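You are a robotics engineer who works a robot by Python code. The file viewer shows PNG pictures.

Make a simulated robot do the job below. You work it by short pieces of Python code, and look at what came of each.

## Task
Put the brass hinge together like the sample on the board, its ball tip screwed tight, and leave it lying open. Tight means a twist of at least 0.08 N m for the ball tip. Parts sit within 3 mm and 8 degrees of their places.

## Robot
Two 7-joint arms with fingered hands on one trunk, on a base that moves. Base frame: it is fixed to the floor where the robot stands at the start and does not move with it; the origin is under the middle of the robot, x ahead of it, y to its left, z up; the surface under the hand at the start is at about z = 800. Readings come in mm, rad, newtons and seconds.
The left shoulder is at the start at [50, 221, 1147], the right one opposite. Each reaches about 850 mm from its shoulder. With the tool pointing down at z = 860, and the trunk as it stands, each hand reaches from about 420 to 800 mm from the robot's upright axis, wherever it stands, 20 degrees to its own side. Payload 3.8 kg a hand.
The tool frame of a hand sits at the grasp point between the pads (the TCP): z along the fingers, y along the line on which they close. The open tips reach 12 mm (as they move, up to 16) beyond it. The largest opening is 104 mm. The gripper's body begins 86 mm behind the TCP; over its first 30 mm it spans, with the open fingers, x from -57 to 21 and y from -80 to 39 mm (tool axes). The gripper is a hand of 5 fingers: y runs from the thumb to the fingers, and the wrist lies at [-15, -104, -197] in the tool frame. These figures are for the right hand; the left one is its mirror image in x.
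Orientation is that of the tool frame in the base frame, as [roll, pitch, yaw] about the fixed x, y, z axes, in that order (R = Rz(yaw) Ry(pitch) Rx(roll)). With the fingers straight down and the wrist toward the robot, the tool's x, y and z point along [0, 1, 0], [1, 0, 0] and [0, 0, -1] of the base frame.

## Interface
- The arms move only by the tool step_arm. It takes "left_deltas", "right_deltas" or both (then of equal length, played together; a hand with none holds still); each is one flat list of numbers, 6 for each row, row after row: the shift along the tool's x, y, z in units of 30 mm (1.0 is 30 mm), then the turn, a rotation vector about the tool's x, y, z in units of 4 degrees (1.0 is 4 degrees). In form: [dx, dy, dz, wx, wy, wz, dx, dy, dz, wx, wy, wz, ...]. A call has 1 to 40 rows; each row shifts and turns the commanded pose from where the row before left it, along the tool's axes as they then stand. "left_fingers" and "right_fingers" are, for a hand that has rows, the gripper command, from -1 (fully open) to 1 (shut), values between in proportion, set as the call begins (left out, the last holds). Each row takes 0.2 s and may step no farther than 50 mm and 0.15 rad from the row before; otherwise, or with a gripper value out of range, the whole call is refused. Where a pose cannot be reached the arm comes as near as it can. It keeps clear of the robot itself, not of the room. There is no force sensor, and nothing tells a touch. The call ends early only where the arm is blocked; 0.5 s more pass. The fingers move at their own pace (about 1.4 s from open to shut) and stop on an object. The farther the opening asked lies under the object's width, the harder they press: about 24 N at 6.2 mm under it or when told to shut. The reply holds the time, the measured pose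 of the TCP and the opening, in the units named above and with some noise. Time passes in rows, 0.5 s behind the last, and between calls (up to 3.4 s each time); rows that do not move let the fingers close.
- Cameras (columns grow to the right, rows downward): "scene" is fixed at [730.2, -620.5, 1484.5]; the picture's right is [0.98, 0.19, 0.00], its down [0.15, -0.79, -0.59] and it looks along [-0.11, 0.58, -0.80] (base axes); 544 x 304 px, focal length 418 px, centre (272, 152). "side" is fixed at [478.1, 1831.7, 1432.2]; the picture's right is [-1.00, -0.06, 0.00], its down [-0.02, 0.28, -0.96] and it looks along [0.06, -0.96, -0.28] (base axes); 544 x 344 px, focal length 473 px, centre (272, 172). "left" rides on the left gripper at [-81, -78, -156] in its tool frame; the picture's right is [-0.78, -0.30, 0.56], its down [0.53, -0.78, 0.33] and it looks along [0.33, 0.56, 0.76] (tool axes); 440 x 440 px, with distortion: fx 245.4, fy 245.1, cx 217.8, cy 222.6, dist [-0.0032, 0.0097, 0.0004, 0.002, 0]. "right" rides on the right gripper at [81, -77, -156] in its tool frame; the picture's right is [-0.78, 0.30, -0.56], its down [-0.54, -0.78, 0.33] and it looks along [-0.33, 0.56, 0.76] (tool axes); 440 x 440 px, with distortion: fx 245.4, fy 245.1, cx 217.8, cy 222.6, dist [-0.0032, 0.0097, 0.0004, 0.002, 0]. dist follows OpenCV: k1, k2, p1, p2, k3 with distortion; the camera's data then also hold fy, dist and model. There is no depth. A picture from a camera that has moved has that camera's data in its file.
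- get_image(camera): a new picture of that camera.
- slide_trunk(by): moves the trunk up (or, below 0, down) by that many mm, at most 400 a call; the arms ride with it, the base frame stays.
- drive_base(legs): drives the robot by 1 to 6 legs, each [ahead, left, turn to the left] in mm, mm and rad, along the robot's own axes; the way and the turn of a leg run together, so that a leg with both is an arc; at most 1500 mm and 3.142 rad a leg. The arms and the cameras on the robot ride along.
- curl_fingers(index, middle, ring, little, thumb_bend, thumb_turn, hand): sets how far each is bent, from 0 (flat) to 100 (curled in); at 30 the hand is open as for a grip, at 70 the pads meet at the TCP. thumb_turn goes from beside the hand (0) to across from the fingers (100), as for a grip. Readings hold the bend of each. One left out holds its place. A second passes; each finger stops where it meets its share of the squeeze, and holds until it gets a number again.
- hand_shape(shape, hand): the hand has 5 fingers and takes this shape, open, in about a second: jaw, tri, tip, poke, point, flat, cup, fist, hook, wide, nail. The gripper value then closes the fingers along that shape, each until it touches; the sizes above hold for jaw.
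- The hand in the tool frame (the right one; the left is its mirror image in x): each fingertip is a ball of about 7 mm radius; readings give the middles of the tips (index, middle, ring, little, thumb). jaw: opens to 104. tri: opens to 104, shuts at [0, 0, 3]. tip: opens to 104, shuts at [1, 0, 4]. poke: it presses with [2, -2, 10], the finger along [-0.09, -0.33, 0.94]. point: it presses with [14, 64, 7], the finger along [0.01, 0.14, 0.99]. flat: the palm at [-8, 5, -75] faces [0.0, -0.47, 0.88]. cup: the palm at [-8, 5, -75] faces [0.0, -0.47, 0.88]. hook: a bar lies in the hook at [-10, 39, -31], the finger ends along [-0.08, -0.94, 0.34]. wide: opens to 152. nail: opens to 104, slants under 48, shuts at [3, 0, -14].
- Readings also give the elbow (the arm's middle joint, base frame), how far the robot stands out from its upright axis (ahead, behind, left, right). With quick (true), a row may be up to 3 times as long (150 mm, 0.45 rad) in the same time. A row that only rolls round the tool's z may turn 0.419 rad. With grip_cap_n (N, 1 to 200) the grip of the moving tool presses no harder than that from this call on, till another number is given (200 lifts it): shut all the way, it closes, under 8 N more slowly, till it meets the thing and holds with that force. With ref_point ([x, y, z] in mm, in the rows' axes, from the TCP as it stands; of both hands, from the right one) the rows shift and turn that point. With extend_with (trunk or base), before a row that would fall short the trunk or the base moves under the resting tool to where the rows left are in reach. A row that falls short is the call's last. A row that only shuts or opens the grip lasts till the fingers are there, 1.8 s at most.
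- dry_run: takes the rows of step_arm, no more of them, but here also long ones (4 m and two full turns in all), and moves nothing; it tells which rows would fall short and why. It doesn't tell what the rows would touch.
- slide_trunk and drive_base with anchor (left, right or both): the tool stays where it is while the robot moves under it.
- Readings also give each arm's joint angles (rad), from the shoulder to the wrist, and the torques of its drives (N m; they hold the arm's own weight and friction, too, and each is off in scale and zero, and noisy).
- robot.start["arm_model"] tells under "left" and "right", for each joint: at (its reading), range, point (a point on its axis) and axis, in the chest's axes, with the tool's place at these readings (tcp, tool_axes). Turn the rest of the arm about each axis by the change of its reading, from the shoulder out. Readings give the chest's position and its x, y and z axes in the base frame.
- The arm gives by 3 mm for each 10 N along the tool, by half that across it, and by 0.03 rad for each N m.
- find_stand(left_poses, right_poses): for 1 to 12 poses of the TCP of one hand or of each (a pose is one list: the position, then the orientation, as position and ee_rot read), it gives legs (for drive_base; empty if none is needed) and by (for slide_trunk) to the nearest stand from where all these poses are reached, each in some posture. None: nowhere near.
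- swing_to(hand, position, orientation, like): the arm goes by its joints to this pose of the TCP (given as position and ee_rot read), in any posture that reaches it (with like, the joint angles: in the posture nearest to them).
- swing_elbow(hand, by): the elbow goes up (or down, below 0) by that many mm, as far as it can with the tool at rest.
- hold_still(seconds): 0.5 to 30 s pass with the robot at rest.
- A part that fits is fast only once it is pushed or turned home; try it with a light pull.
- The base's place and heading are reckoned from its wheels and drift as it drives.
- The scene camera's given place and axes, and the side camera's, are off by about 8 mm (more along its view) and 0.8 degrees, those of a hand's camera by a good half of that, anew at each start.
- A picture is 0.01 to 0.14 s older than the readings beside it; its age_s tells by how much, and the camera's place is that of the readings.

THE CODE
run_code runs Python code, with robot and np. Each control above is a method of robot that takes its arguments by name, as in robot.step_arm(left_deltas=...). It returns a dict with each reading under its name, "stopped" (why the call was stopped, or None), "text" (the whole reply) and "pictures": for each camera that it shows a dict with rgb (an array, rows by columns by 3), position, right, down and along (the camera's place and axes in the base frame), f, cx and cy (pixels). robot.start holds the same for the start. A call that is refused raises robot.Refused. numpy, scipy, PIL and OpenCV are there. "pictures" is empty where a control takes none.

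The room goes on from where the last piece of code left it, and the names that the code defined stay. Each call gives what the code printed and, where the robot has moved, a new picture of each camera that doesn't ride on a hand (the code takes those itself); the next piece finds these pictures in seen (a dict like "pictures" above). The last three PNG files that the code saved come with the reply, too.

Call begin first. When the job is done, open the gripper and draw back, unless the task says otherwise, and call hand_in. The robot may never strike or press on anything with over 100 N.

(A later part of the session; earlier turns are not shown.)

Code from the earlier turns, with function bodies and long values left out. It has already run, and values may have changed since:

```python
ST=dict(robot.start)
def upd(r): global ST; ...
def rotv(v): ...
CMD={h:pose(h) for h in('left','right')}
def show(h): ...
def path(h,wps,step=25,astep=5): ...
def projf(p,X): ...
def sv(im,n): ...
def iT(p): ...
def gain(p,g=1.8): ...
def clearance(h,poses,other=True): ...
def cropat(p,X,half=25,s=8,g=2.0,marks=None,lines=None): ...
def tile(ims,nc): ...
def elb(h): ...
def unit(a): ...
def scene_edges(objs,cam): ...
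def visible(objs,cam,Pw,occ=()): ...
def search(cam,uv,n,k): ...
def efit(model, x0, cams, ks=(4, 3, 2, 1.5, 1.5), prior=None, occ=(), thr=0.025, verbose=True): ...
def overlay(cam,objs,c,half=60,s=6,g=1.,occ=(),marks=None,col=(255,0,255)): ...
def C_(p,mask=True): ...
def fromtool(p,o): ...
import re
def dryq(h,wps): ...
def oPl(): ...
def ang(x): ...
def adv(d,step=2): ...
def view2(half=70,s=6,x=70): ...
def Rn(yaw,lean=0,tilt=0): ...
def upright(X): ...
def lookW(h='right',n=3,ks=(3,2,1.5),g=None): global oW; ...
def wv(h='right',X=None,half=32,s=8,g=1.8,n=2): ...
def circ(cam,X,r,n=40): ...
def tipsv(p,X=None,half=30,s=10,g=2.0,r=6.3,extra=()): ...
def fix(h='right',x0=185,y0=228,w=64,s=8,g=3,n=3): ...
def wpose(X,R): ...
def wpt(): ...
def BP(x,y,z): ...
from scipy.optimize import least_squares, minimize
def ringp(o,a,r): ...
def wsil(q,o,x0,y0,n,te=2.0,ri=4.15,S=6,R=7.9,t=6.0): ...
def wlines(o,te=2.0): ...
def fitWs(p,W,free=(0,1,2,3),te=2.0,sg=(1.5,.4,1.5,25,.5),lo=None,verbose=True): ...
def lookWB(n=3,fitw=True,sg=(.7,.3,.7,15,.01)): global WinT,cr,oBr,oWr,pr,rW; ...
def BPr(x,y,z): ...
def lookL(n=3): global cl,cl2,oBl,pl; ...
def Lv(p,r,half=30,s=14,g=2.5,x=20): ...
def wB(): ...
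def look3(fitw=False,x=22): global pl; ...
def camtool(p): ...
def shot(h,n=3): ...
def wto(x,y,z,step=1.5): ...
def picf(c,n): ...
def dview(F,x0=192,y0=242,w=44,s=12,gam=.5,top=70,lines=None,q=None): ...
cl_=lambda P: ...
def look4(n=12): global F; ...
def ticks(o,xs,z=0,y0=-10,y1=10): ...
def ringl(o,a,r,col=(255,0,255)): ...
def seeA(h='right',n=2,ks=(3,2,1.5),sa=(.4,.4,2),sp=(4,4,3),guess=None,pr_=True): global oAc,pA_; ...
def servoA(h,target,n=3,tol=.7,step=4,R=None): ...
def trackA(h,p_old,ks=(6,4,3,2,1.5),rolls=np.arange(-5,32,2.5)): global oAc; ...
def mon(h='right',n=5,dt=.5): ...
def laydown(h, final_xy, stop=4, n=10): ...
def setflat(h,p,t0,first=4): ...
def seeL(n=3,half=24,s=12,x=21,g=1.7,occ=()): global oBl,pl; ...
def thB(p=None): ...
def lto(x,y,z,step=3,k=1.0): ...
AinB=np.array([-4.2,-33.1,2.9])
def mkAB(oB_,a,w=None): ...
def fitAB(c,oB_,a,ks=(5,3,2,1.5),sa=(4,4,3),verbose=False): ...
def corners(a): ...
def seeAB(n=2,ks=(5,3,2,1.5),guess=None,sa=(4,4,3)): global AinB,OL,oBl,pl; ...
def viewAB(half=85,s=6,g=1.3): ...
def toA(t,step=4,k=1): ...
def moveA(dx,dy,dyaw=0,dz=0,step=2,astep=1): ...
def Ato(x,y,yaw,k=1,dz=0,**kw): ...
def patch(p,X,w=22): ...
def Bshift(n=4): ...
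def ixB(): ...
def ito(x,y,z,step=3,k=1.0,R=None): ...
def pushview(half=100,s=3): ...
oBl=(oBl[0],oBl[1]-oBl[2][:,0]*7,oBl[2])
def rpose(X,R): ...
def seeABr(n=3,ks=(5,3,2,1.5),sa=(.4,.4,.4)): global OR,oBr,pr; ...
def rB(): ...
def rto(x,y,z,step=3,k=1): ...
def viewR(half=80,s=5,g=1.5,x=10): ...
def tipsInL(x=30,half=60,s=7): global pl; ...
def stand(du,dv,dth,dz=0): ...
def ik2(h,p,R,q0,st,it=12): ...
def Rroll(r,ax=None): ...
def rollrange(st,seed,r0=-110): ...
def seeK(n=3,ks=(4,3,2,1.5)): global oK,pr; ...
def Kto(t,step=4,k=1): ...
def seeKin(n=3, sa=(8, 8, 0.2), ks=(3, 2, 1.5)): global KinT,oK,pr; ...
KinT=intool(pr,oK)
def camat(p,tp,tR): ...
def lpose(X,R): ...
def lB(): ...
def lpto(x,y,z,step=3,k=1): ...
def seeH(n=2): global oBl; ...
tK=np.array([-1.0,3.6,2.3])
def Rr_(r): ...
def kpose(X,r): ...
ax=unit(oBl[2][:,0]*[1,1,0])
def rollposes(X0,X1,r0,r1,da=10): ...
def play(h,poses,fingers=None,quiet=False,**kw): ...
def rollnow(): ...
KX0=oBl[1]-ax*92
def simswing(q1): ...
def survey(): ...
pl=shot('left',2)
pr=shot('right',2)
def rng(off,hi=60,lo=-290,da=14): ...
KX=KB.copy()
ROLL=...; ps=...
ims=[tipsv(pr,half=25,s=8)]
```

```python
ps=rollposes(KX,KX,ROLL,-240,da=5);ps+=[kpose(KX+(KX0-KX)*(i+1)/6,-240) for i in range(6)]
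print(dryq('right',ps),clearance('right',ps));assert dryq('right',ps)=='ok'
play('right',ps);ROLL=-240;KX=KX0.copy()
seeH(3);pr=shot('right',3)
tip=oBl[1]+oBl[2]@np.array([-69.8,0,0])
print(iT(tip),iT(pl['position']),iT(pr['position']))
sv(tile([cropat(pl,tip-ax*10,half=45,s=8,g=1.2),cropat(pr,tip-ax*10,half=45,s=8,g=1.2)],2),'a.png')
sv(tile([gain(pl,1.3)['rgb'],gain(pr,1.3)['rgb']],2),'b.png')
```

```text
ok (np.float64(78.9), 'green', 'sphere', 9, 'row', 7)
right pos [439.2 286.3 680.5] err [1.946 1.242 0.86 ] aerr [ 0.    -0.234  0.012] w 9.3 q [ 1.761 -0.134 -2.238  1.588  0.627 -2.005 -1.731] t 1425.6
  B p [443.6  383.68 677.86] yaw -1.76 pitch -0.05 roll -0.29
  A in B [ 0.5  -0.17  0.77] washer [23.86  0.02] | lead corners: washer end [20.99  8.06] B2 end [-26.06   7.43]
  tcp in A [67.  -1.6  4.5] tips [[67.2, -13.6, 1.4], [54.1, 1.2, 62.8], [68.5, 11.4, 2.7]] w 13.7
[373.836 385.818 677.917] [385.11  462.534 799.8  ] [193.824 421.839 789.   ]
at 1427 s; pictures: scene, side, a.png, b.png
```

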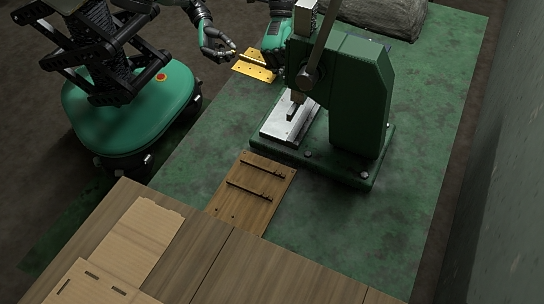

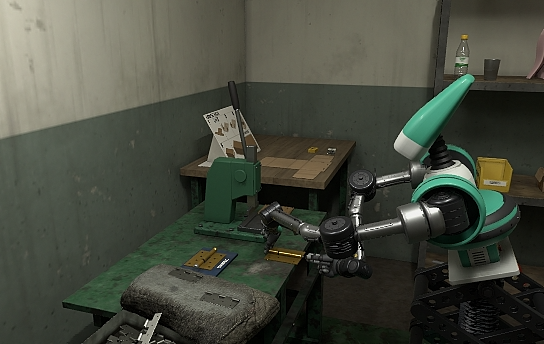

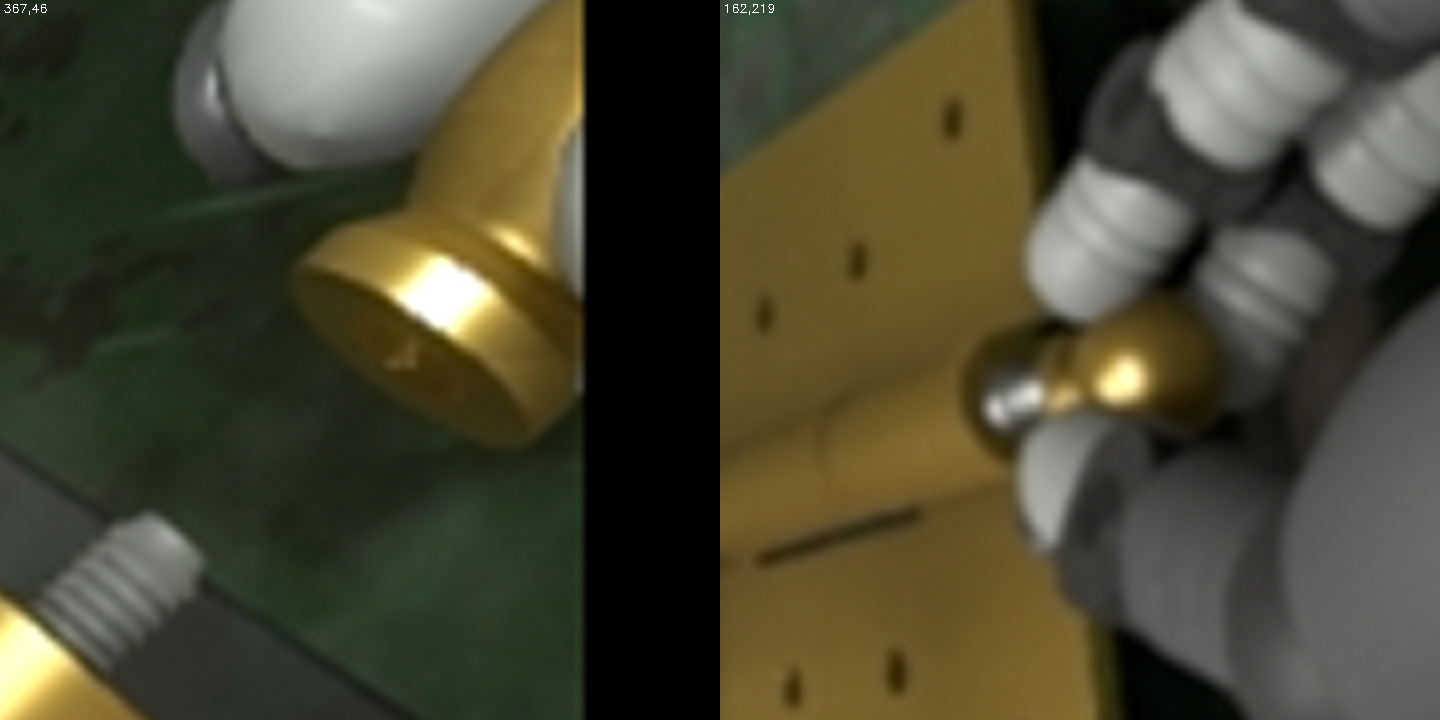

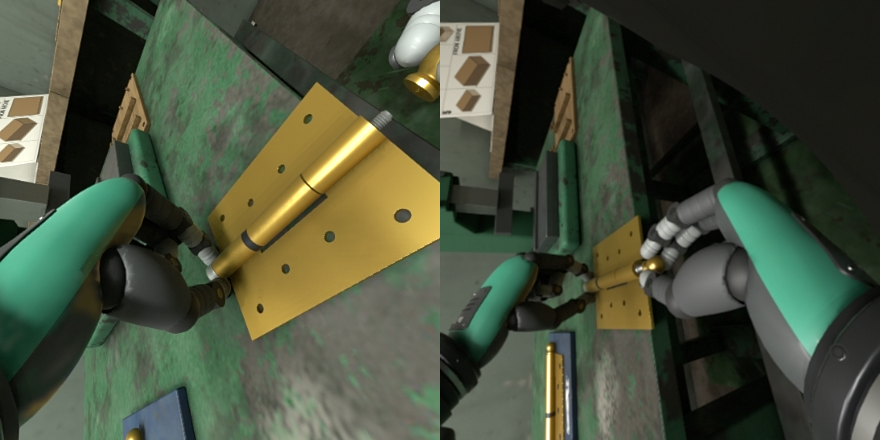

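```python
import linecache
def findsrc(name):
    out=None
    for k in sorted([k for k in linecache.cache if k.startswith('code')],key=lambda s:int(re.sub(r'\D','',s) or 0)):
        L=linecache.cache[k][2]
        for i,l in enumerate(L):
            if l.startswith('def %s('%name):
                j=i+1
                while j<len(L) and (L[j].startswith(' ') or not L[j].strip()): j+=1
                out=(k,''.join(L[i:j]))
    return out
for n in ['efit','overlay','fitAB','seeABr','viewR','edges','samples']:
    o=findsrc(n);print(n,o[0] if o else None);print(o[1] if o else '')
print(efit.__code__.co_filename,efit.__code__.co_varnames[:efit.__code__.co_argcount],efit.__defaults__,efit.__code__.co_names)
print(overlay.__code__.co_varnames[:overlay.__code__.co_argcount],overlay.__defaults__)
print([ (o[0]) for o in OL])
```

```text
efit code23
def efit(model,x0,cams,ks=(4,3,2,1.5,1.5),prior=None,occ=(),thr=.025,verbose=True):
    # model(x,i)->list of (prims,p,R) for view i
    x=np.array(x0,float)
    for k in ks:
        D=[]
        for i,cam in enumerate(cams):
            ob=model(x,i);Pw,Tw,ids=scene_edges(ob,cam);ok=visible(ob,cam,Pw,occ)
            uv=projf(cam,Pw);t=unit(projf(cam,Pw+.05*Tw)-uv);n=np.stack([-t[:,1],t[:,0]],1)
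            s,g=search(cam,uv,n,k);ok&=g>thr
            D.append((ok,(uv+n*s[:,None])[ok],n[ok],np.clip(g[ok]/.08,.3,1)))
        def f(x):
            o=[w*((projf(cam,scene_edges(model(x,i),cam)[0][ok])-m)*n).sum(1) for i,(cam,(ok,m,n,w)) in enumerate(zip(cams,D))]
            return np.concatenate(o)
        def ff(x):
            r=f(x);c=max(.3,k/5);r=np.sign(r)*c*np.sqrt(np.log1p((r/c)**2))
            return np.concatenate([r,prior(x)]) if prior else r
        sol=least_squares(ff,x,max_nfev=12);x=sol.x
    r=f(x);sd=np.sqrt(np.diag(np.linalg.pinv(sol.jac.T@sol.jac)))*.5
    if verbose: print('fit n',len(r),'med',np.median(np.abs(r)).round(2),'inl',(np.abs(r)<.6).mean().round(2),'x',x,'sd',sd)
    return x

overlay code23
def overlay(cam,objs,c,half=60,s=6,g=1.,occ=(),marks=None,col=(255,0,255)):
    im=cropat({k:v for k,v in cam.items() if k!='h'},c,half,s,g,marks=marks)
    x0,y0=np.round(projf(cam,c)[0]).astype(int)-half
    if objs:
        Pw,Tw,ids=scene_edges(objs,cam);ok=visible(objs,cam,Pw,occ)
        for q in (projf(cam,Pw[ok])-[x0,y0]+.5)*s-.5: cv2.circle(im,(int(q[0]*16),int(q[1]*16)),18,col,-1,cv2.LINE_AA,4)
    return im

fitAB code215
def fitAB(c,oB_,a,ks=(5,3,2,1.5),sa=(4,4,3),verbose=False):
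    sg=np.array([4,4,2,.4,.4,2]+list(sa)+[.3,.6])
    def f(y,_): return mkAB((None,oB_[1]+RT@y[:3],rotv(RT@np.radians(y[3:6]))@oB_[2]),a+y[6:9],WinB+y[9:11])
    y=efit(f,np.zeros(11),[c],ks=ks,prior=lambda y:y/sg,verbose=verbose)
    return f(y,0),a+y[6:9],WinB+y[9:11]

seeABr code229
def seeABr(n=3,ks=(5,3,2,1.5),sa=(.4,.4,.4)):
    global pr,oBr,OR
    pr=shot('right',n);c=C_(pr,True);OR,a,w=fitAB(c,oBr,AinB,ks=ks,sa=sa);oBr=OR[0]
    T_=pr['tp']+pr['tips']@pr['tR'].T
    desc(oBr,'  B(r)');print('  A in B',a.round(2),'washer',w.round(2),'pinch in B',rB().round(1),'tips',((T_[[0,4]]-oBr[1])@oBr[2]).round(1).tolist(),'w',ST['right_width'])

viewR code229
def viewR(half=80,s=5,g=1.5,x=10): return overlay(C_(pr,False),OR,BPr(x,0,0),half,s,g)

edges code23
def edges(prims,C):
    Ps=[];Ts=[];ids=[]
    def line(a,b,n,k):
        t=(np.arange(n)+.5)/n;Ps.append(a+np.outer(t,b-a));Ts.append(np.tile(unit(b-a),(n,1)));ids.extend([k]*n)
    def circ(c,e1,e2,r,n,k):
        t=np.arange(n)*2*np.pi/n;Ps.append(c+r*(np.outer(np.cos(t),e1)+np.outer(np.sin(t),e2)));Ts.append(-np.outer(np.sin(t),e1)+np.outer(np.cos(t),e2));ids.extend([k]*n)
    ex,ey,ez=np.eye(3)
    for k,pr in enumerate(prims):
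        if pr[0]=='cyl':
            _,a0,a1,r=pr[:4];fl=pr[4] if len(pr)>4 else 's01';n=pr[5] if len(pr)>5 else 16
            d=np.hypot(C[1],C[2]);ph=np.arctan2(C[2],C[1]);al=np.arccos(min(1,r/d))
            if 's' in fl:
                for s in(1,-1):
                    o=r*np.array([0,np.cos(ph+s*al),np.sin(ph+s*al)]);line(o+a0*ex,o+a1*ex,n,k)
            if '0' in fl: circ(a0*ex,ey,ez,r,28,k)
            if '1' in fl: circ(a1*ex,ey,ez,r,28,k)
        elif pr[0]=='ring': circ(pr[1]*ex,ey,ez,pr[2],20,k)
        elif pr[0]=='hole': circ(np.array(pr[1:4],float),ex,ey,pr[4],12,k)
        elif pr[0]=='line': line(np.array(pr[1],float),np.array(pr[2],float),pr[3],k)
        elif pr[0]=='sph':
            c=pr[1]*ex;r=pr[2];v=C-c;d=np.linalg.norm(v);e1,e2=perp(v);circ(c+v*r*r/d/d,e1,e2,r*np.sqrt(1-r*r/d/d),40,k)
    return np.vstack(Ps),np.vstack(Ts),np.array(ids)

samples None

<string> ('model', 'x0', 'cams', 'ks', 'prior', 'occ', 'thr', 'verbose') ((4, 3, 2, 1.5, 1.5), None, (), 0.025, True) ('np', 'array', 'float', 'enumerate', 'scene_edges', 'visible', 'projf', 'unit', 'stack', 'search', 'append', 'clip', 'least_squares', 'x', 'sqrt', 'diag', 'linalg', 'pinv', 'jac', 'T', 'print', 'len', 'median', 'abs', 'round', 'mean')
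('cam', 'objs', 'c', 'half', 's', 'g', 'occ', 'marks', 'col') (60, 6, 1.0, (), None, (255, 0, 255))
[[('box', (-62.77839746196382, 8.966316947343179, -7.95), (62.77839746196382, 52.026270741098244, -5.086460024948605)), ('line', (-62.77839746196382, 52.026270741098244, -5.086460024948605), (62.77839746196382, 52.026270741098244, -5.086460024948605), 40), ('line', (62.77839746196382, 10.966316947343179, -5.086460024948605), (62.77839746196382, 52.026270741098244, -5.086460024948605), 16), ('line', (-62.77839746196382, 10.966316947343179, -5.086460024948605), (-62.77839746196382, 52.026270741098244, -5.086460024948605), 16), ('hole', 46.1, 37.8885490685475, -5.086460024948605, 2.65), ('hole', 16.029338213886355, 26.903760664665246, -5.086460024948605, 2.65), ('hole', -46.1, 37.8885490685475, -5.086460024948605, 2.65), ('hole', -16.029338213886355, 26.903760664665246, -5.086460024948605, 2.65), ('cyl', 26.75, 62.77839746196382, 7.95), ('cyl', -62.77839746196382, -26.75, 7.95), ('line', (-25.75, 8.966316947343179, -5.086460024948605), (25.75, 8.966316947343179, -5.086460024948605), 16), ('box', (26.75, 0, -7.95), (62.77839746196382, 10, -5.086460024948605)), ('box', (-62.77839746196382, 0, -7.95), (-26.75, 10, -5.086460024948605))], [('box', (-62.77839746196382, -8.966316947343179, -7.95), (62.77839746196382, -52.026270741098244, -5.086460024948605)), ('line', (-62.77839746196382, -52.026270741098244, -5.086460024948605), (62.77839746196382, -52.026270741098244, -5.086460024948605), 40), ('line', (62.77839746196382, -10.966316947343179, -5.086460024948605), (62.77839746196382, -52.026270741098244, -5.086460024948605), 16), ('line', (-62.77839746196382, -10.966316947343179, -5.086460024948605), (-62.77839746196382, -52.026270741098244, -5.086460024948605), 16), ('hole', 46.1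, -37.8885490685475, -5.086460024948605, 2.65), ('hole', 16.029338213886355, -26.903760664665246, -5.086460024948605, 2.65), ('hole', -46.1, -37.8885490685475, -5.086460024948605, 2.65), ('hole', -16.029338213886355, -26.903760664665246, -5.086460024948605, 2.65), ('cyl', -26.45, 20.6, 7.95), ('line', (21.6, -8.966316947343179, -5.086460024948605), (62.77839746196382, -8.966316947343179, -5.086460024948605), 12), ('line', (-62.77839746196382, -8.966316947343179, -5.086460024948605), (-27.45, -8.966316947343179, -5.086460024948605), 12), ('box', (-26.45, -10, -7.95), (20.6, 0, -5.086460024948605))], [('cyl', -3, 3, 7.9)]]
at 1427 s; pictures: none, as the robot has not moved
```

```python
mKL=[('sph',-10.85,7.85),('cyl',-2.8,0,7.0,'s01',3)]
mT=[('cyl',-69,-62.8,2.9,'s',8)]
def kfromB(y,ob):  # y: face centre in B frame (3), tilt about B y, z (deg)
    return (mKL,ob[1]+ob[2]@y[:3],ob[2]@rotv(np.radians([0,y[3],y[4]])))
def guessK(p,ob):
    o=fromtool(p,KinT);c=(o[1]-ob[1])@ob[2];a=o[2][:,0]@ob[2];return np.r_[c,-np.degrees(a[2]),np.degrees(a[1])]
def fitKL(y0,ks=(5,3,2,1.5),sg=np.array([4,3,3,6,6.]),yp=None):
    cam=C_(pl,False);yp=y0 if yp is None else yp
    T_=ST_tips()
    occ=[([('sph',0,7.5)],T_[i],np.eye(3)) for i in(0,1,4)]+list(OL)
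    return efit(lambda y,_:[kfromB(y,oBl)],y0,[cam],ks=ks,prior=lambda y:(y-yp)/sg,occ=occ,verbose=True)
def ST_tips(): return pr['tp']+pr['tips']@pr['tR'].T
y0=guessK(pr,oBl);print(y0)
y0[3:]=0
yK=fitKL(y0)
def viewK(y,half=40,s=9): 
    return overlay(C_(pl,False),[kfromB(y,oBl),(mT,oBl[1],oBl[2])]+list(OL),oBl[1]+oBl[2]@np.array([-73,0,0]),half,s,1.2)
sv(tile([viewK(y0),viewK(yK)],2),'a.png')
```

```text
[-81.639   4.37   -0.452   6.211   7.771]
fit n 30 med 0.42 inl 0.6 x [-81.13    5.488  -1.204  -1.451  -2.793] sd [0.233 0.802 1.222 0.714 1.05 ]
at 1427 s; pictures: a.png
```

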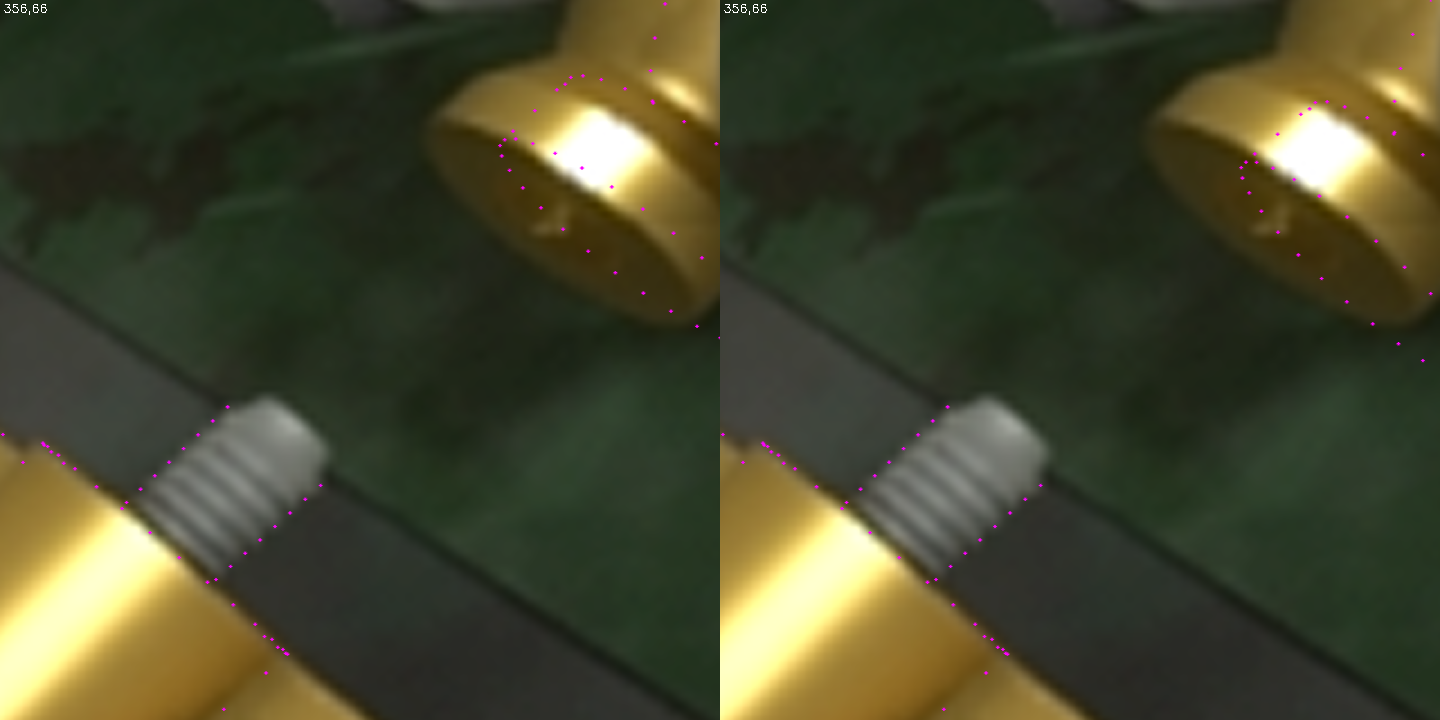

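```python
def fitKL(y0,ks=(4,3,2,1.5),sg=np.array([4,3,3,6,6.]),yp=None,verbose=True):
    cam=C_(pl,False);yp=y0 if yp is None else yp
    return efit(lambda y,_:[kfromB(y,oBl)],y0,[cam],ks=ks,prior=lambda y:(y-yp)/sg,occ=list(OL),verbose=verbose)
ims=[]
for rr in (7.0,7.9):
    mKL=[('cyl',-2.8,0,rr,'s01',3)]
    yK=fitKL(np.array([-81.3,.5,0,0,0]));ims.append(viewK(yK))
sv(tile(ims,2),'a.png')
```

```text
fit n 42 med 0.13 inl 0.81 x [-80.796   1.643   0.235  -2.438   3.624] sd [0.175 0.647 1.001 0.455 0.447]
fit n 39 med 0.18 inl 0.9 x [-81.047   1.063  -1.426  -1.03    2.583] sd [0.206 0.791 1.141 0.521 0.544]
at 1427 s; pictures: a.png
```

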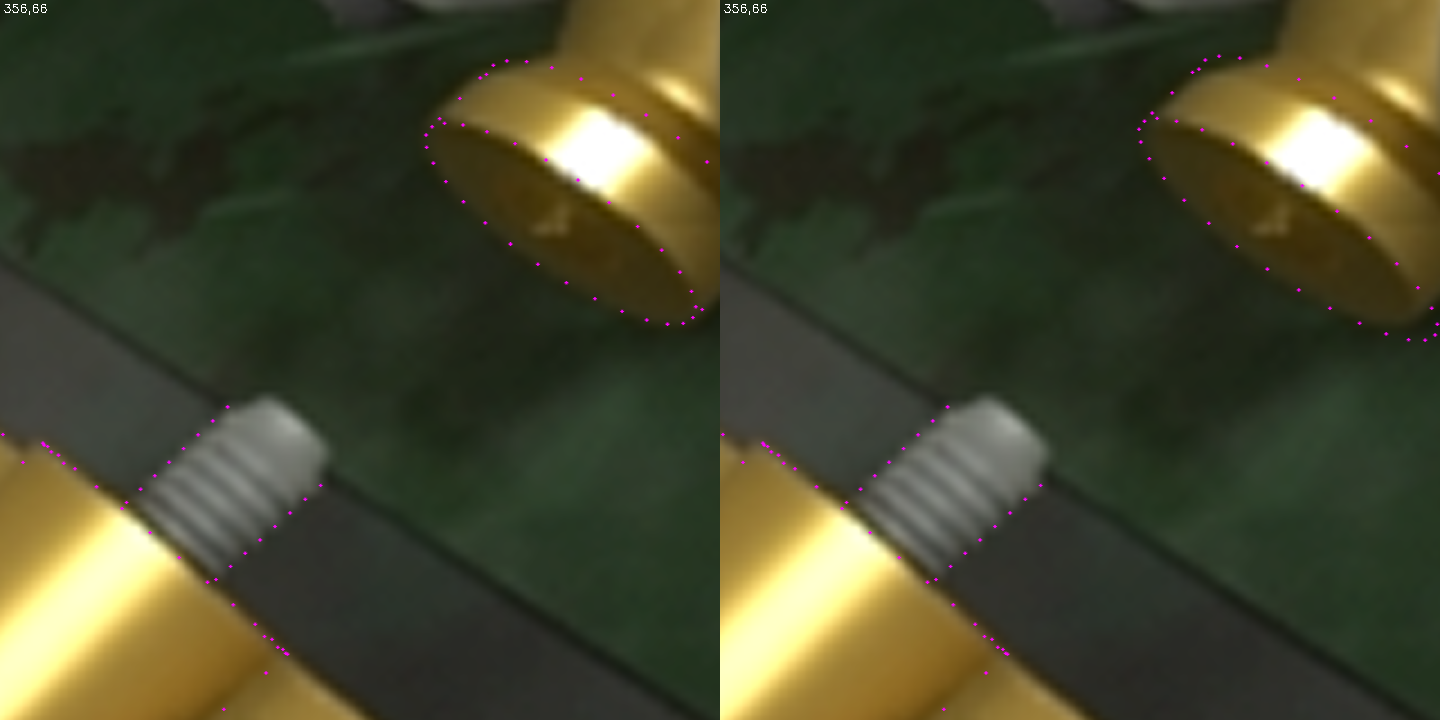

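```python
mKL=[('cyl',-2.8,0,7.0,'s01',3)]
def vbasis():
    c=(pl['position']-oBl[1])@oBl[2];e2=unit(np.array([0,c[1],c[2]]));e1=np.cross(e2,[1,0,0]);return e1,e2
def bestK(y0,offs=((0,0),(1.5,0),(-1.5,0),(0,1),(0,-1))):
    e1,e2=vbasis();res=[];cam=C_(pl,False)
    for a,b in offs:
        y=fitKL(y0+np.r_[e1*a+np.array([b,0,0]),0,0],ks=(3,2,1.5),yp=y0,verbose=False)
        ob=[kfromB(y,oBl)];Pw,Tw,ids=scene_edges(ob,cam);ok=visible(ob,cam,Pw,list(OL))
        uv=projf(cam,Pw);t=unit(projf(cam,Pw+.05*Tw)-uv);n=np.stack([-t[:,1],t[:,0]],1);s,g=search(cam,uv,n,1.5)
        res.append((float((np.exp(-(s/.4)**2)*np.clip(g/.05,0,1))[ok].mean()),y))
    res.sort(key=lambda a:-a[0]);return res[0][1],res[0][0]
LOGK=[]
def seeK(y0=None,n=2):
    global yK,pl
    pl0=pl;pl=shot('left',n)
    # left hand rests: keep the camera pose of the hinge fit
    for k in ('position','right','down','along'): pl[k]=pl0[k]
    yK,sc=bestK(np.array(yK if y0 is None else y0,float));e1,e2=vbasis()
    a=kfromB(yK,oBl)[2][:,0];at=CMD['right'][1].T@a;c=yK[:3]-10.85*(a@oBl[2])
    print('r',ROLL,'face',yK[:3].round(2),'e1 %.2f e2 %.2f'%(yK[:3]@e1,yK[:3]@e2),'tilt',yK[3:].round(1),'axis in tool',np.degrees(at[:2]).round(1),'centre e1 %.2f'%(c@e1),'score %.2f'%sc)
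    LOGK.append((ROLL,KX.copy(),yK.copy(),sc))
    return viewK(yK,half=32,s=7)
def roll_to(r1,X1=None,da=7.5,**kw):
    global ROLL,KX
    X1=KX if X1 is None else X1
    ps=rollposes(KX,X1,ROLL,r1,da=da)
    if len(ps)==1 and np.linalg.norm(X1-KX)>3: 
        n=int(np.ceil(np.linalg.norm(X1-KX)/3));ps=[kpose(KX+(X1-KX)*(i+1)/n,ROLL+(r1-ROLL)*(i+1)/n) for i in range(n)]
    d=dryq('right',ps);assert d=='ok',d
    play('right',ps,quiet=True,**kw);ROLL=r1;KX=np.array(X1)
print(vbasis())
roll_to(-240,KX+ax*4.5)
ims=[seeK([-76.3,1.5,0.2,-2.4,3.6])]
for r1 in (-200,-160,-120,-80,-40,0,40):
    roll_to(r1);ims.append(seeK(np.r_[yK[:3]*[1,.5,.5],yK[3:]*.5]));print('    ',np.array(ST['right_joint angles']),ST['right_width'])
sv(tile(ims,4),'a.png')
```

```text
(array([ 0.   ,  0.848, -0.53 ]), array([0.   , 0.53 , 0.848]))
r -240 face [-75.42   1.78   0.91] e1 1.03 e2 1.71 tilt [-2.1  3.9] axis in tool [-0.2 -4.4] centre e1 0.62 score 0.53
r -200 face [-76.3    1.03   0.63] e1 0.54 e2 1.08 tilt [-6. -0.] axis in tool [ 1.9 -5.6] centre e1 1.14 score 0.52
     [ 1.691  0.194 -2.009  1.873  0.36  -1.747 -1.395] 9.3
r -160 face [-76.48  -0.12   0.29] e1 -0.26 e2 0.19 tilt [-3.5 -1.5] axis in tool [ 0.1 -3.8] centre e1 0.34 score 0.58
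     [ 1.597  0.506 -1.916  2.084  0.052 -1.344 -0.969] 8.8
r -120 face [-76.7   -0.67   0.38] e1 -0.77 e2 -0.03 tilt [-0.3 -4.9] axis in tool [ 2.1 -4.3] centre e1 0.05 score 0.59
     [ 1.379  0.735 -1.826  2.103 -0.517 -0.935 -0.307] 10.4
r -80 face [-76.68  -0.89   1.17] e1 -1.38 e2 0.52 tilt [ 2.8 -7. ] axis in tool [ 1.6 -7.3] centre e1 -0.54 score 0.51
     [ 1.096  0.756 -1.677  1.927 -1.33  -0.881  0.716] 9.2
r -40 face [-76.65  -0.81   0.51] e1 -0.96 e2 0.00 tilt [ 6.1 -2.4] axis in tool [ 2.1 -6.2] centre e1 -1.18 score 0.65
     [ 0.974  0.572 -1.651  1.639 -1.679 -1.281  1.497] 10.4
r 0 face [-76.95   0.32   0.27] e1 0.13 e2 0.39 tilt [8.5 1.1] axis in tool [ 1.1 -8.5] centre e1 -0.89 score 0.58
     [ 0.862  0.319 -1.553  1.363 -1.691 -1.646  2.082] 10.2
r 40 face [-77.12   0.81  -0.55] e1 0.98 e2 -0.04 tilt [3.  4.8] axis in tool [ 1.7 -5.5] centre e1 -0.10 score 0.56
     [ 0.752  0.101 -1.368  1.232 -1.576 -1.817  2.62 ] 10.2
at 1443 s; pictures: scene, side, a.png
```

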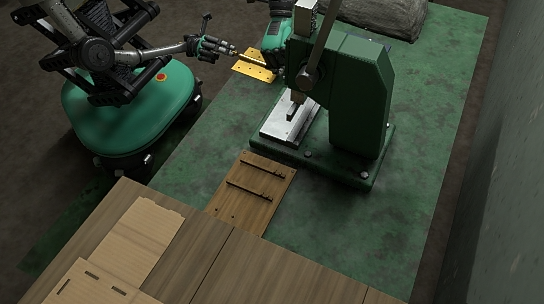

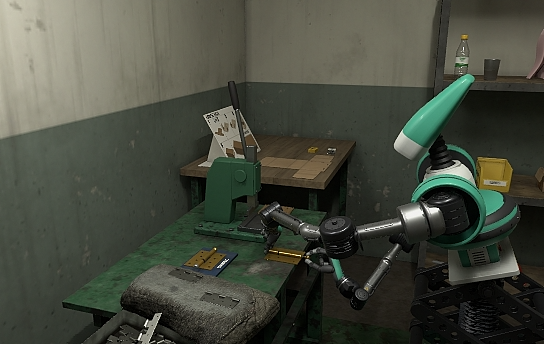

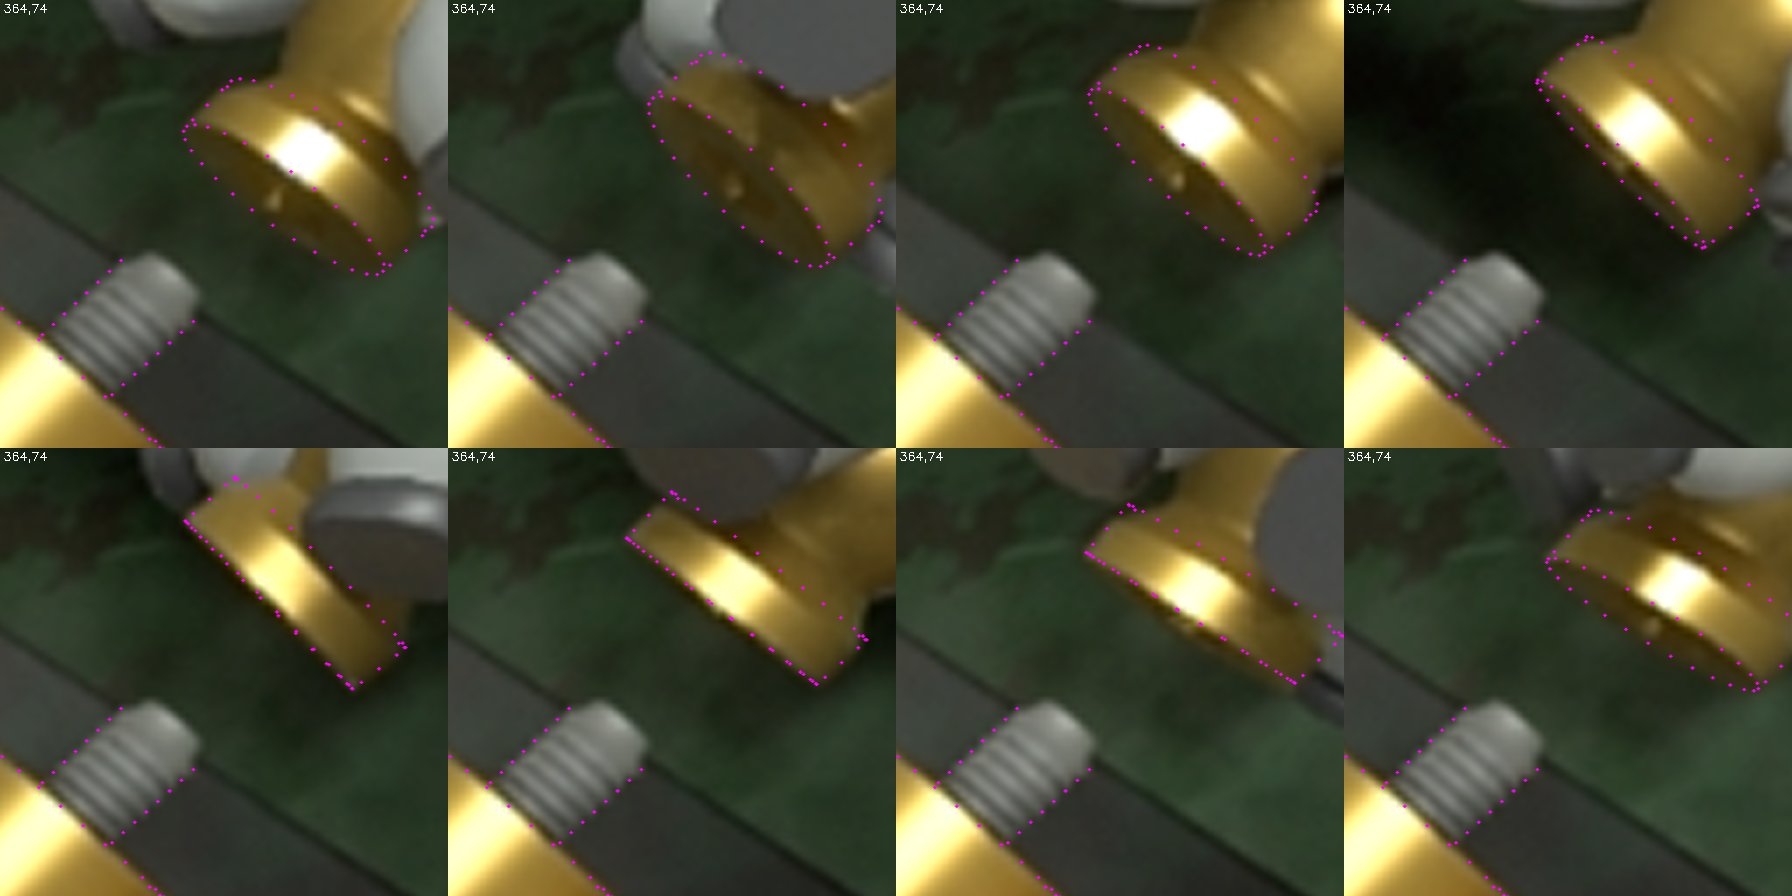

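```python
e1,e2=vbasis();Bm=oBl[2]
def resid(x):
    f=np.r_[x[0],x[1],x[2]];a=unit(np.r_[x[3],x[4],1]);o=[]
    for r,X,y,sc in LOGK:
        p,R=kpose(X,r);F=(p+R@f-oBl[1])@Bm+e1*x[5]+e2*x[6];A=(R@a)@Bm
        d=F-y[:3];am=rotv(np.radians([0,y[3],y[4]]))[:,0];da=np.degrees(A-am)+np.r_[0,x[7],x[8]]
        o+=[d[0]/.5,d@e1/.25,d@e2/1.2,da@e1/1.,da@e2/2.]
    return np.r_[o,x[7]/1,x[8]/1]
s=least_squares(resid,np.r_[tK+[0,0,10.85],0,0,0,0,0,0]);x=s.x
print(x.round(3));print((s.fun[:-2].reshape(-1,5)*[.5,.25,1.2,1,2]).round(2))
print('hinge axis vs ax',np.degrees(np.cross(ax,Bm[:,0])).round(2),'KX in B',((KX-oBl[1])@Bm).round(2))
fK=x[:3].copy();aK=unit(np.r_[x[3],x[4],1]);offB=e1*x[5]+e2*x[6]
Rcorr=rotv(np.cross(aK,[0,0,1.])/np.linalg.norm(np.cross(aK,[0,0,1.]))*np.arccos(aK[2]));print(Rcorr@aK)
kpose_old=kpose;tK_old=tK.copy()
tK=fK-10.85*aK;print('ball centre in tool',tK)
def kpose(X,r): R=Rr_(r)@Rcorr;return (np.array(X)-R@tK,R)
def KB_(x,y=0,z=0): return oBl[1]+Bm@(np.array([x-10.85,y,z])-offB)   # commanded ball centre for a collar face at x
KXn=KB_(-76.5);print(iT(KXn),iT(KX))
ps=path('right',[kpose(KXn,ROLL)],step=2,astep=1.5);print(dryq('right',ps),dryq('right',ps+rollposes(KXn,KXn,ROLL,-240,da=8)))
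```

```text
[-1.69   2.591 14.093  0.021 -0.098  0.165  1.633  0.135 -0.789]
[[-1.11  0.11 -0.69 -0.23  1.07]
 [-0.23 -0.01  0.5   1.23 -0.44]
 [-0.06 -0.06  1.42 -1.55 -0.36]
 [ 0.16 -0.2   1.13 -0.77  0.28]
 [ 0.14  0.23 -0.24  1.57  0.84]
 [ 0.11  0.2  -0.46 -0.29  0.17]
 [ 0.42 -0.11 -1.17 -0.96  1.95]
 [ 0.58 -0.16 -0.48  0.46 -1.13]]
hinge axis vs ax [0.01 0.05 0.07] KX in B [-88.33  -0.7   -0.96]
[-0.  0.  1.]
ball centre in tool [-1.921  3.646  3.297]
[356.262 385.345 676.64 ] [355.29  385.682 676.974]
ok ok
at 1443 s; pictures: scene, side
```

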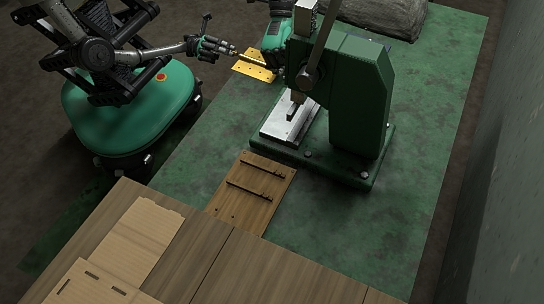

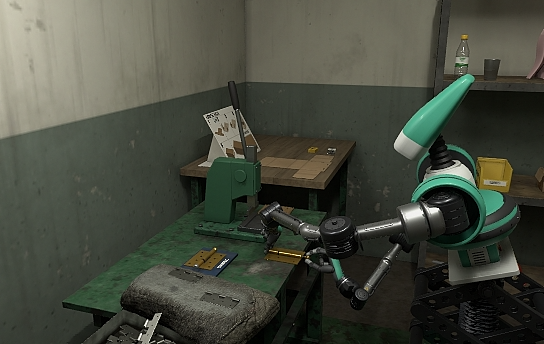

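```python
play('right',ps,quiet=True);KX=KXn.copy();LOGK=[]
def elbow_up(z=800):
    e=ST['right_elbow'][2]
    if e<z-15:
        upd(robot.swing_elbow(hand='right',by=float(z-e)));print('elbow',e,'->',ST['right_elbow'][2])
ims=[]
for r1 in (0,-40,-80,-125,-170):
    roll_to(r1)
    if r1==-40: elbow_up()
    ims.append(seeK([-76.5,0,0,0,0]));print('    ',np.array(ST['right_joint angles']),ST['right_width'],iT(ST['right_elbow']))
sv(tile(ims,3),'a.png')
pr=shot('right',3)
oBr=oBl;seeABr(3,ks=(6,4,3,2,1.5));
sv(overlay(C_(pr,False),OR+[(mT,oBr[1],oBr[2])],oBr[1]+oBr[2]@np.array([-55,0,0]),60,8,1.5),'b.png')
```

```text
r 0 face [-77.3    0.9   -0.12] e1 0.83 e2 0.37 tilt [1.5 0.5] axis in tool [ 1.8 -7.1] centre e1 0.60 score 0.43
     [ 0.833  0.248 -1.508  1.218 -1.796 -1.7    2.142] 10.2 [ 52.341 131.529 724.7  ]
elbow 761.9 -> 797.4
r -40 face [-75.98   0.17   0.58] e1 -0.17 e2 0.58 tilt [-1.7  1.3] axis in tool [ 1.2 -3.4] centre e1 -0.20 score 0.57
     [ 1.199  0.511 -1.951  1.555 -1.59  -1.484  1.56 ] 8.4 [113.448  54.934 797.4  ]
r -80 face [-75.53  -0.73   0.06] e1 -0.65 e2 -0.34 tilt [ 1.  -0.8] axis in tool [ 2.1 -6.4] centre e1 -0.63 score 0.52
     [ 1.414  0.723 -2.042  1.89  -1.34  -1.019  0.911] 8.3 [120.566   0.937 854.7  ]
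r -125 face [-75.67  -0.87   0.13] e1 -0.81 e2 -0.35 tilt [-0.6  0.7] axis in tool [ 0.3 -5.3] centre e1 -0.86 score 0.57
     [ 1.749  0.682 -2.159  2.129 -0.426 -0.911 -0.148] 9.2 [157.852   9.375 920.4  ]
r -170 face [-76.87   0.08   0.69] e1 -0.30 e2 0.62 tilt [-3.4  0.1] axis in tool [ 0.5 -8.8] centre e1 0.03 score 0.42
     [ 2.047  0.29  -2.241  2.082  0.428 -1.251 -0.799] 9.5 [207.754 112.918 995.   ]
  B(r) p [441.07 383.8  678.21] yaw -1.72 pitch -0.00 roll -0.24
  A in B [ 0.54 -0.15  0.47] washer [23.76 -0.03] pinch in B [-83.4  -2.6   5.2] tips [[-85.2, -9.4, -8.7], [-83.7, -4.3, 14.3]] w 9.4
at 1458 s; pictures: scene, side, a.png, b.png
```

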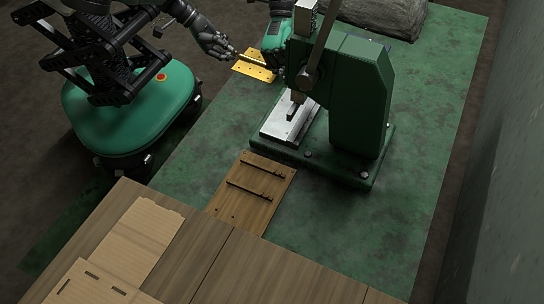

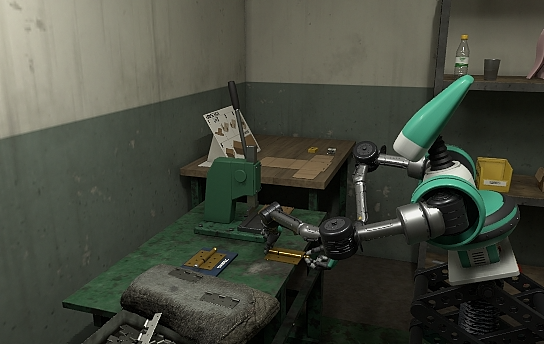

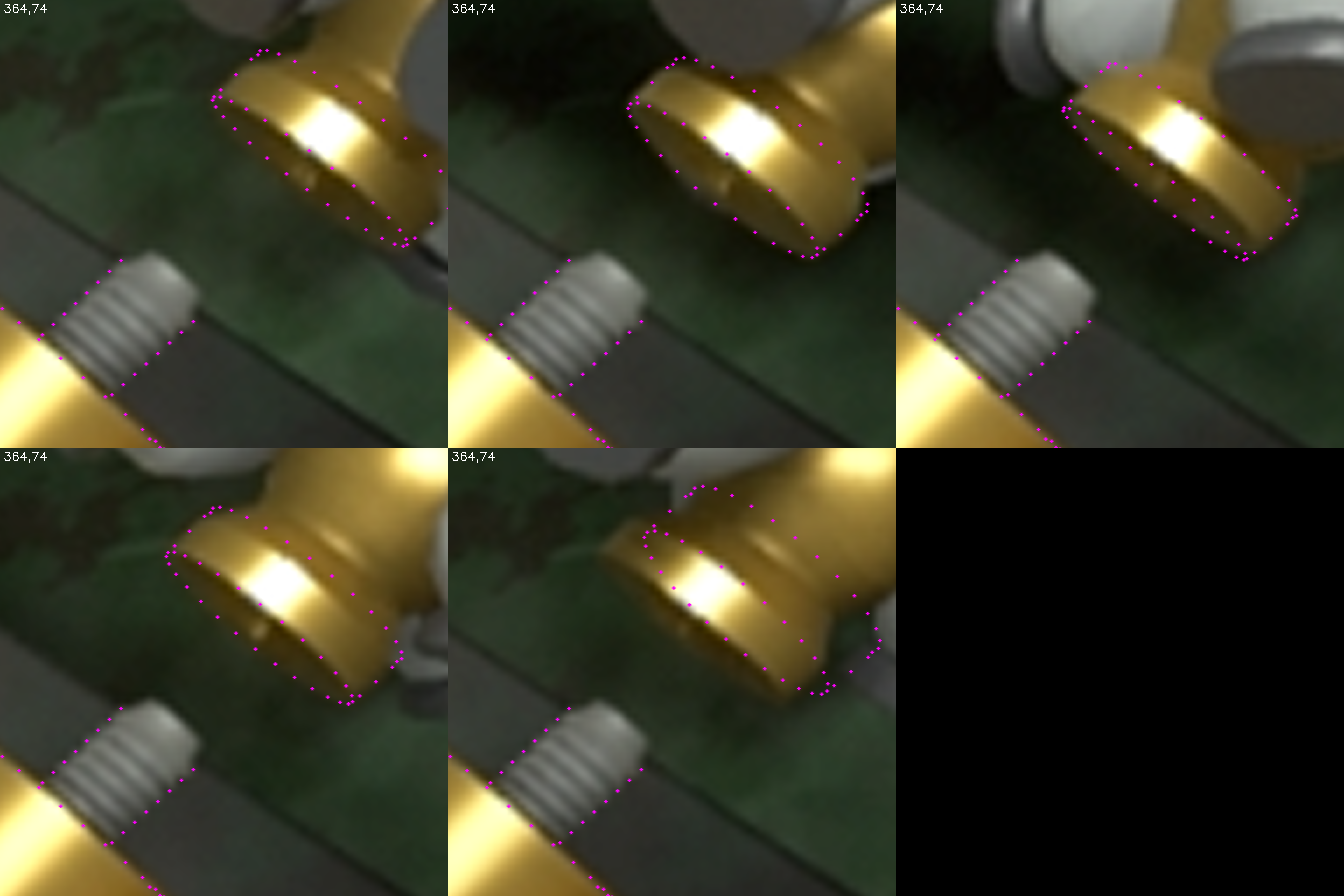

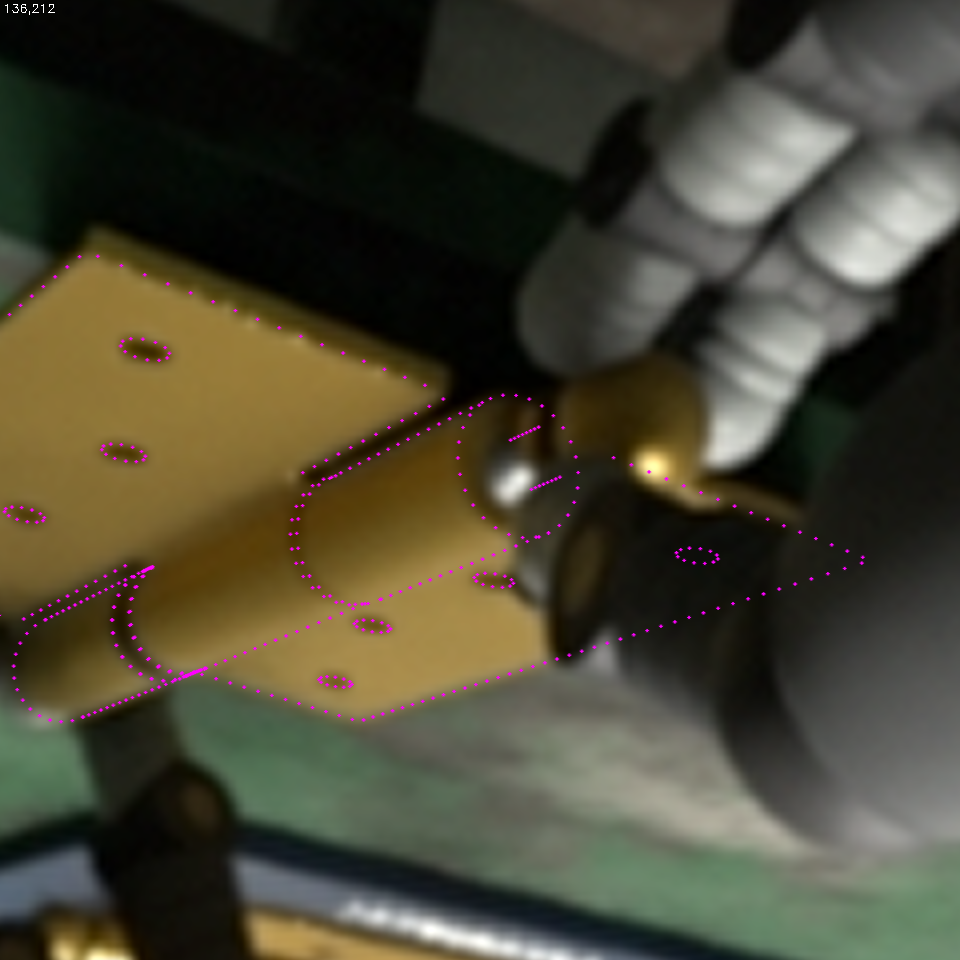

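```python
def scoreobj(ob,cam,occ=(),k=1.5):
    Pw,Tw,ids=scene_edges(ob,cam);ok=visible(ob,cam,Pw,occ)
    uv=projf(cam,Pw);t=unit(projf(cam,Pw+.05*Tw)-uv);n=np.stack([-t[:,1],t[:,0]],1);s,g=search(cam,uv,n,k)
    return float((np.exp(-(s/.5)**2)*np.clip(g/.08,0,1))[ok].mean()) if ok.any() else 0
def bestK(y0):
    e1,e2=vbasis();cam=C_(pl,False);c=[]
    for a in np.arange(-3,3.1,.5):
        for b in np.arange(-3,3.1,.4):
            y=y0+np.r_[e1*a+np.array([b,0,0]),0,0];c.append((scoreobj([kfromB(y,oBl)],cam,list(OL)),y))
    c.sort(key=lambda a:-a[0]);res=[]
    for sc,y in c[:6]:
        y=fitKL(y,ks=(2,1.5,1.2),yp=np.r_[y[:3],y0[3:]],sg=np.array([4,2,2,4,4.]),verbose=False);res.append((scoreobj([kfromB(y,oBl)],cam,list(OL)),y))
    res.sort(key=lambda a:-a[0]);return res[0][1],res[0][0]
import time;t0=time.time()
im1=seeK([-76,0,0,0,0]);print(time.time()-t0)
def seeKR(n=3):
    # ball against the hinge axis as the right camera sees it
    global pr,oBr,OR
    pr=shot('right',n);c=C_(pr,True);OR,a,w=fitAB(c,oBr,AinB,ks=(6,4,3,2,1.5),sa=(.3,.3,.3));oBr=OR[0]
    cam=C_(pr,False);T_=pr['tp']+pr['tips']@pr['tR'].T;occ=[([('sph',0,7.5)],T_[i],np.eye(3)) for i in(0,4)]
    c0=pr['tp']+pr['tR']@np.array([-1.7,3.4,2.6]);A=oBr[2]
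    f=lambda y,_:[([('sph',0,7.85)],c0+y,A)]
    y=efit(f,np.zeros(3),[cam],ks=(3,2,1.5),prior=lambda y:y/.8,occ=occ,verbose=False)
    cb=(c0+y-oBr[1])@A;cc=(pr['position']-oBr[1])@A;g2=unit(np.array([0,cc[1],cc[2]]));g1=np.cross(g2,[1,0,0])
    print('  right cam: ball in B',cb.round(2),'g1',g1.round(2),'offset along g1 %.2f'%(cb@g1),'in tool',(pr['tR'].T@(c0+y-pr['tp'])).round(1))
    im=overlay(cam,OR+f(y,0)+[([('cyl',-88,-62.8,.01,'s',40)],oBr[1],oBr[2])],oBr[1]+oBr[2]@np.array([-72,0,0]),32,7,1.6)
    return cb,g1,im
cb,g1,im2=seeKR()
e1,e2=vbasis();cl=yK[:3]
sol=np.linalg.solve(np.array([e1[1:],g1[1:]]),[cl@e1,cb@g1]);print('offset y,z',sol)
sv(tile([im1,im2],2),'a.png')
```

```text
r -170 face [-74.67  -1.72   0.91] e1 -1.94 e2 -0.14 tilt [ 0.7 -0.5] axis in tool [ 1.7 -4.9] centre e1 -1.94 score 0.39
5.473614454269409
  right cam: ball in B [-84.16  -0.75   1.76] g1 [-0.    0.61  0.79] offset along g1 0.94 in tool [-1.2  3.1  3. ]
offset y,z [-1.049  1.984]
at 1459 s; pictures: scene, side, a.png
```

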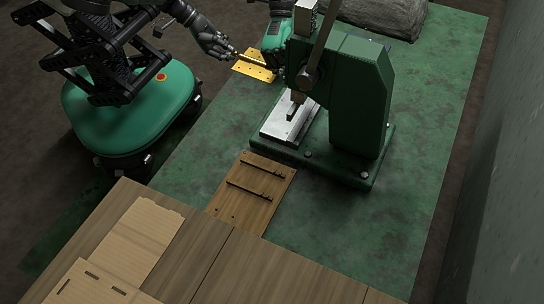

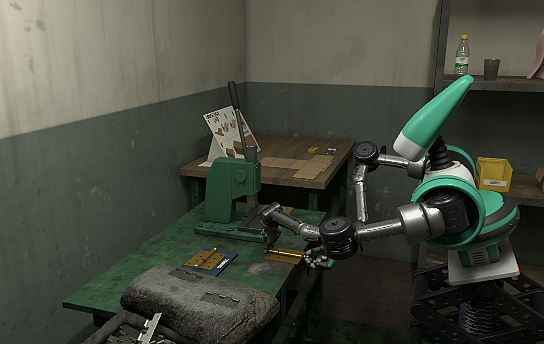

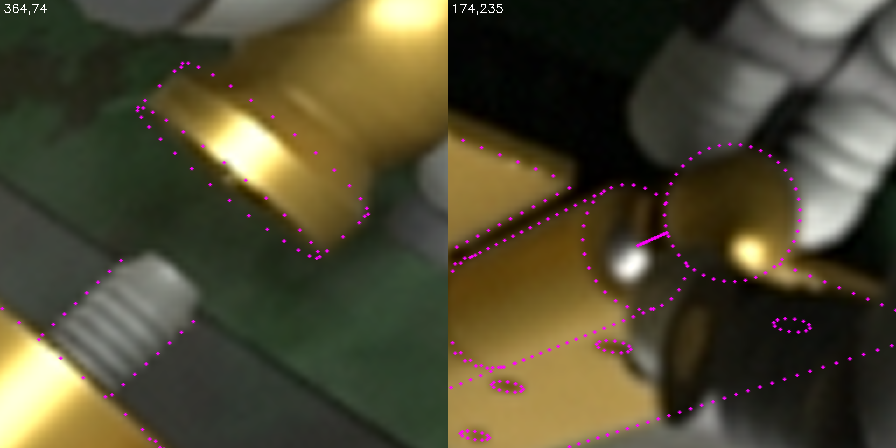

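```python
upd(robot.swing_elbow(hand='right',by=-70));show('right');elb('right')
for lo in (-250,-245,-240,-235,-230):
    d=dryq('right',rollposes(KX,KX,ROLL,lo,da=7.5));print(lo,d)
    if d=='ok': break
roll_to(lo);show('right');roll_to(lo+12,da=4);show('right');elb('right')
def stereo(y0=None):
    global sol
    im1=seeK([yK[0],0,0,0,0] if y0 is None else y0);cb,g1,im2=seeKR();e1,e2=vbasis()
    sol=np.linalg.solve(np.array([e1[1:],g1[1:]]),[yK[:3]@e1,cb@g1]);print('  offset y,z',sol.round(2),'w',ST['right_width'])
    return [im1,im2]
sv(tile(stereo([-76,0,0,0,0]),2),'a.png')
```

```text
right pos [442.2 279.1 679.9] err [ 1.87   0.787 -0.282] aerr [-0.054 -0.3    0.452] w 8.6 q [ 1.801  0.428 -2.033  2.075  0.316 -1.337 -1.028] t 1459.8
right shoulder [-79. 175. 983.] elbow [193.  77. 935.] wrist [168. 378. 803.] arm clearance (198.3, 'green')
-250 ok
right pos [444.9 283.8 680. ] err [2.928 0.058 0.142] aerr [-0.299 -0.279  0.276] w 8.1 q [ 1.801 -0.25  -2.316  1.457  0.82  -2.016 -1.833] t 1462.4
right pos [441.9 284.3 680.7] err [0.141 1.262 0.283] aerr [-0.029 -0.312  0.284] w 7.6 q [ 1.782 -0.134 -2.196  1.562  0.726 -1.976 -1.735] t 1463.5
right shoulder [-81. 174. 984.] elbow [200. 237. 926.] wrist [169. 504. 736.] arm clearance (154.7, 'bag')
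r -238 face [-76.11   0.1   -0.19] e1 0.19 e2 -0.11 tilt [ 3.1 -1.7] axis in tool [-0.5 -2.5] centre e1 0.15 score 0.46
  right cam: ball in B [-85.88   0.13   2.04] g1 [ 0.    0.97 -0.25] offset along g1 -0.39 in tool [-1.8  3.4  2.6]
  offset y,z [-0.86 -1.72] w 9.7
at 1464 s; pictures: scene, side, a.png
```

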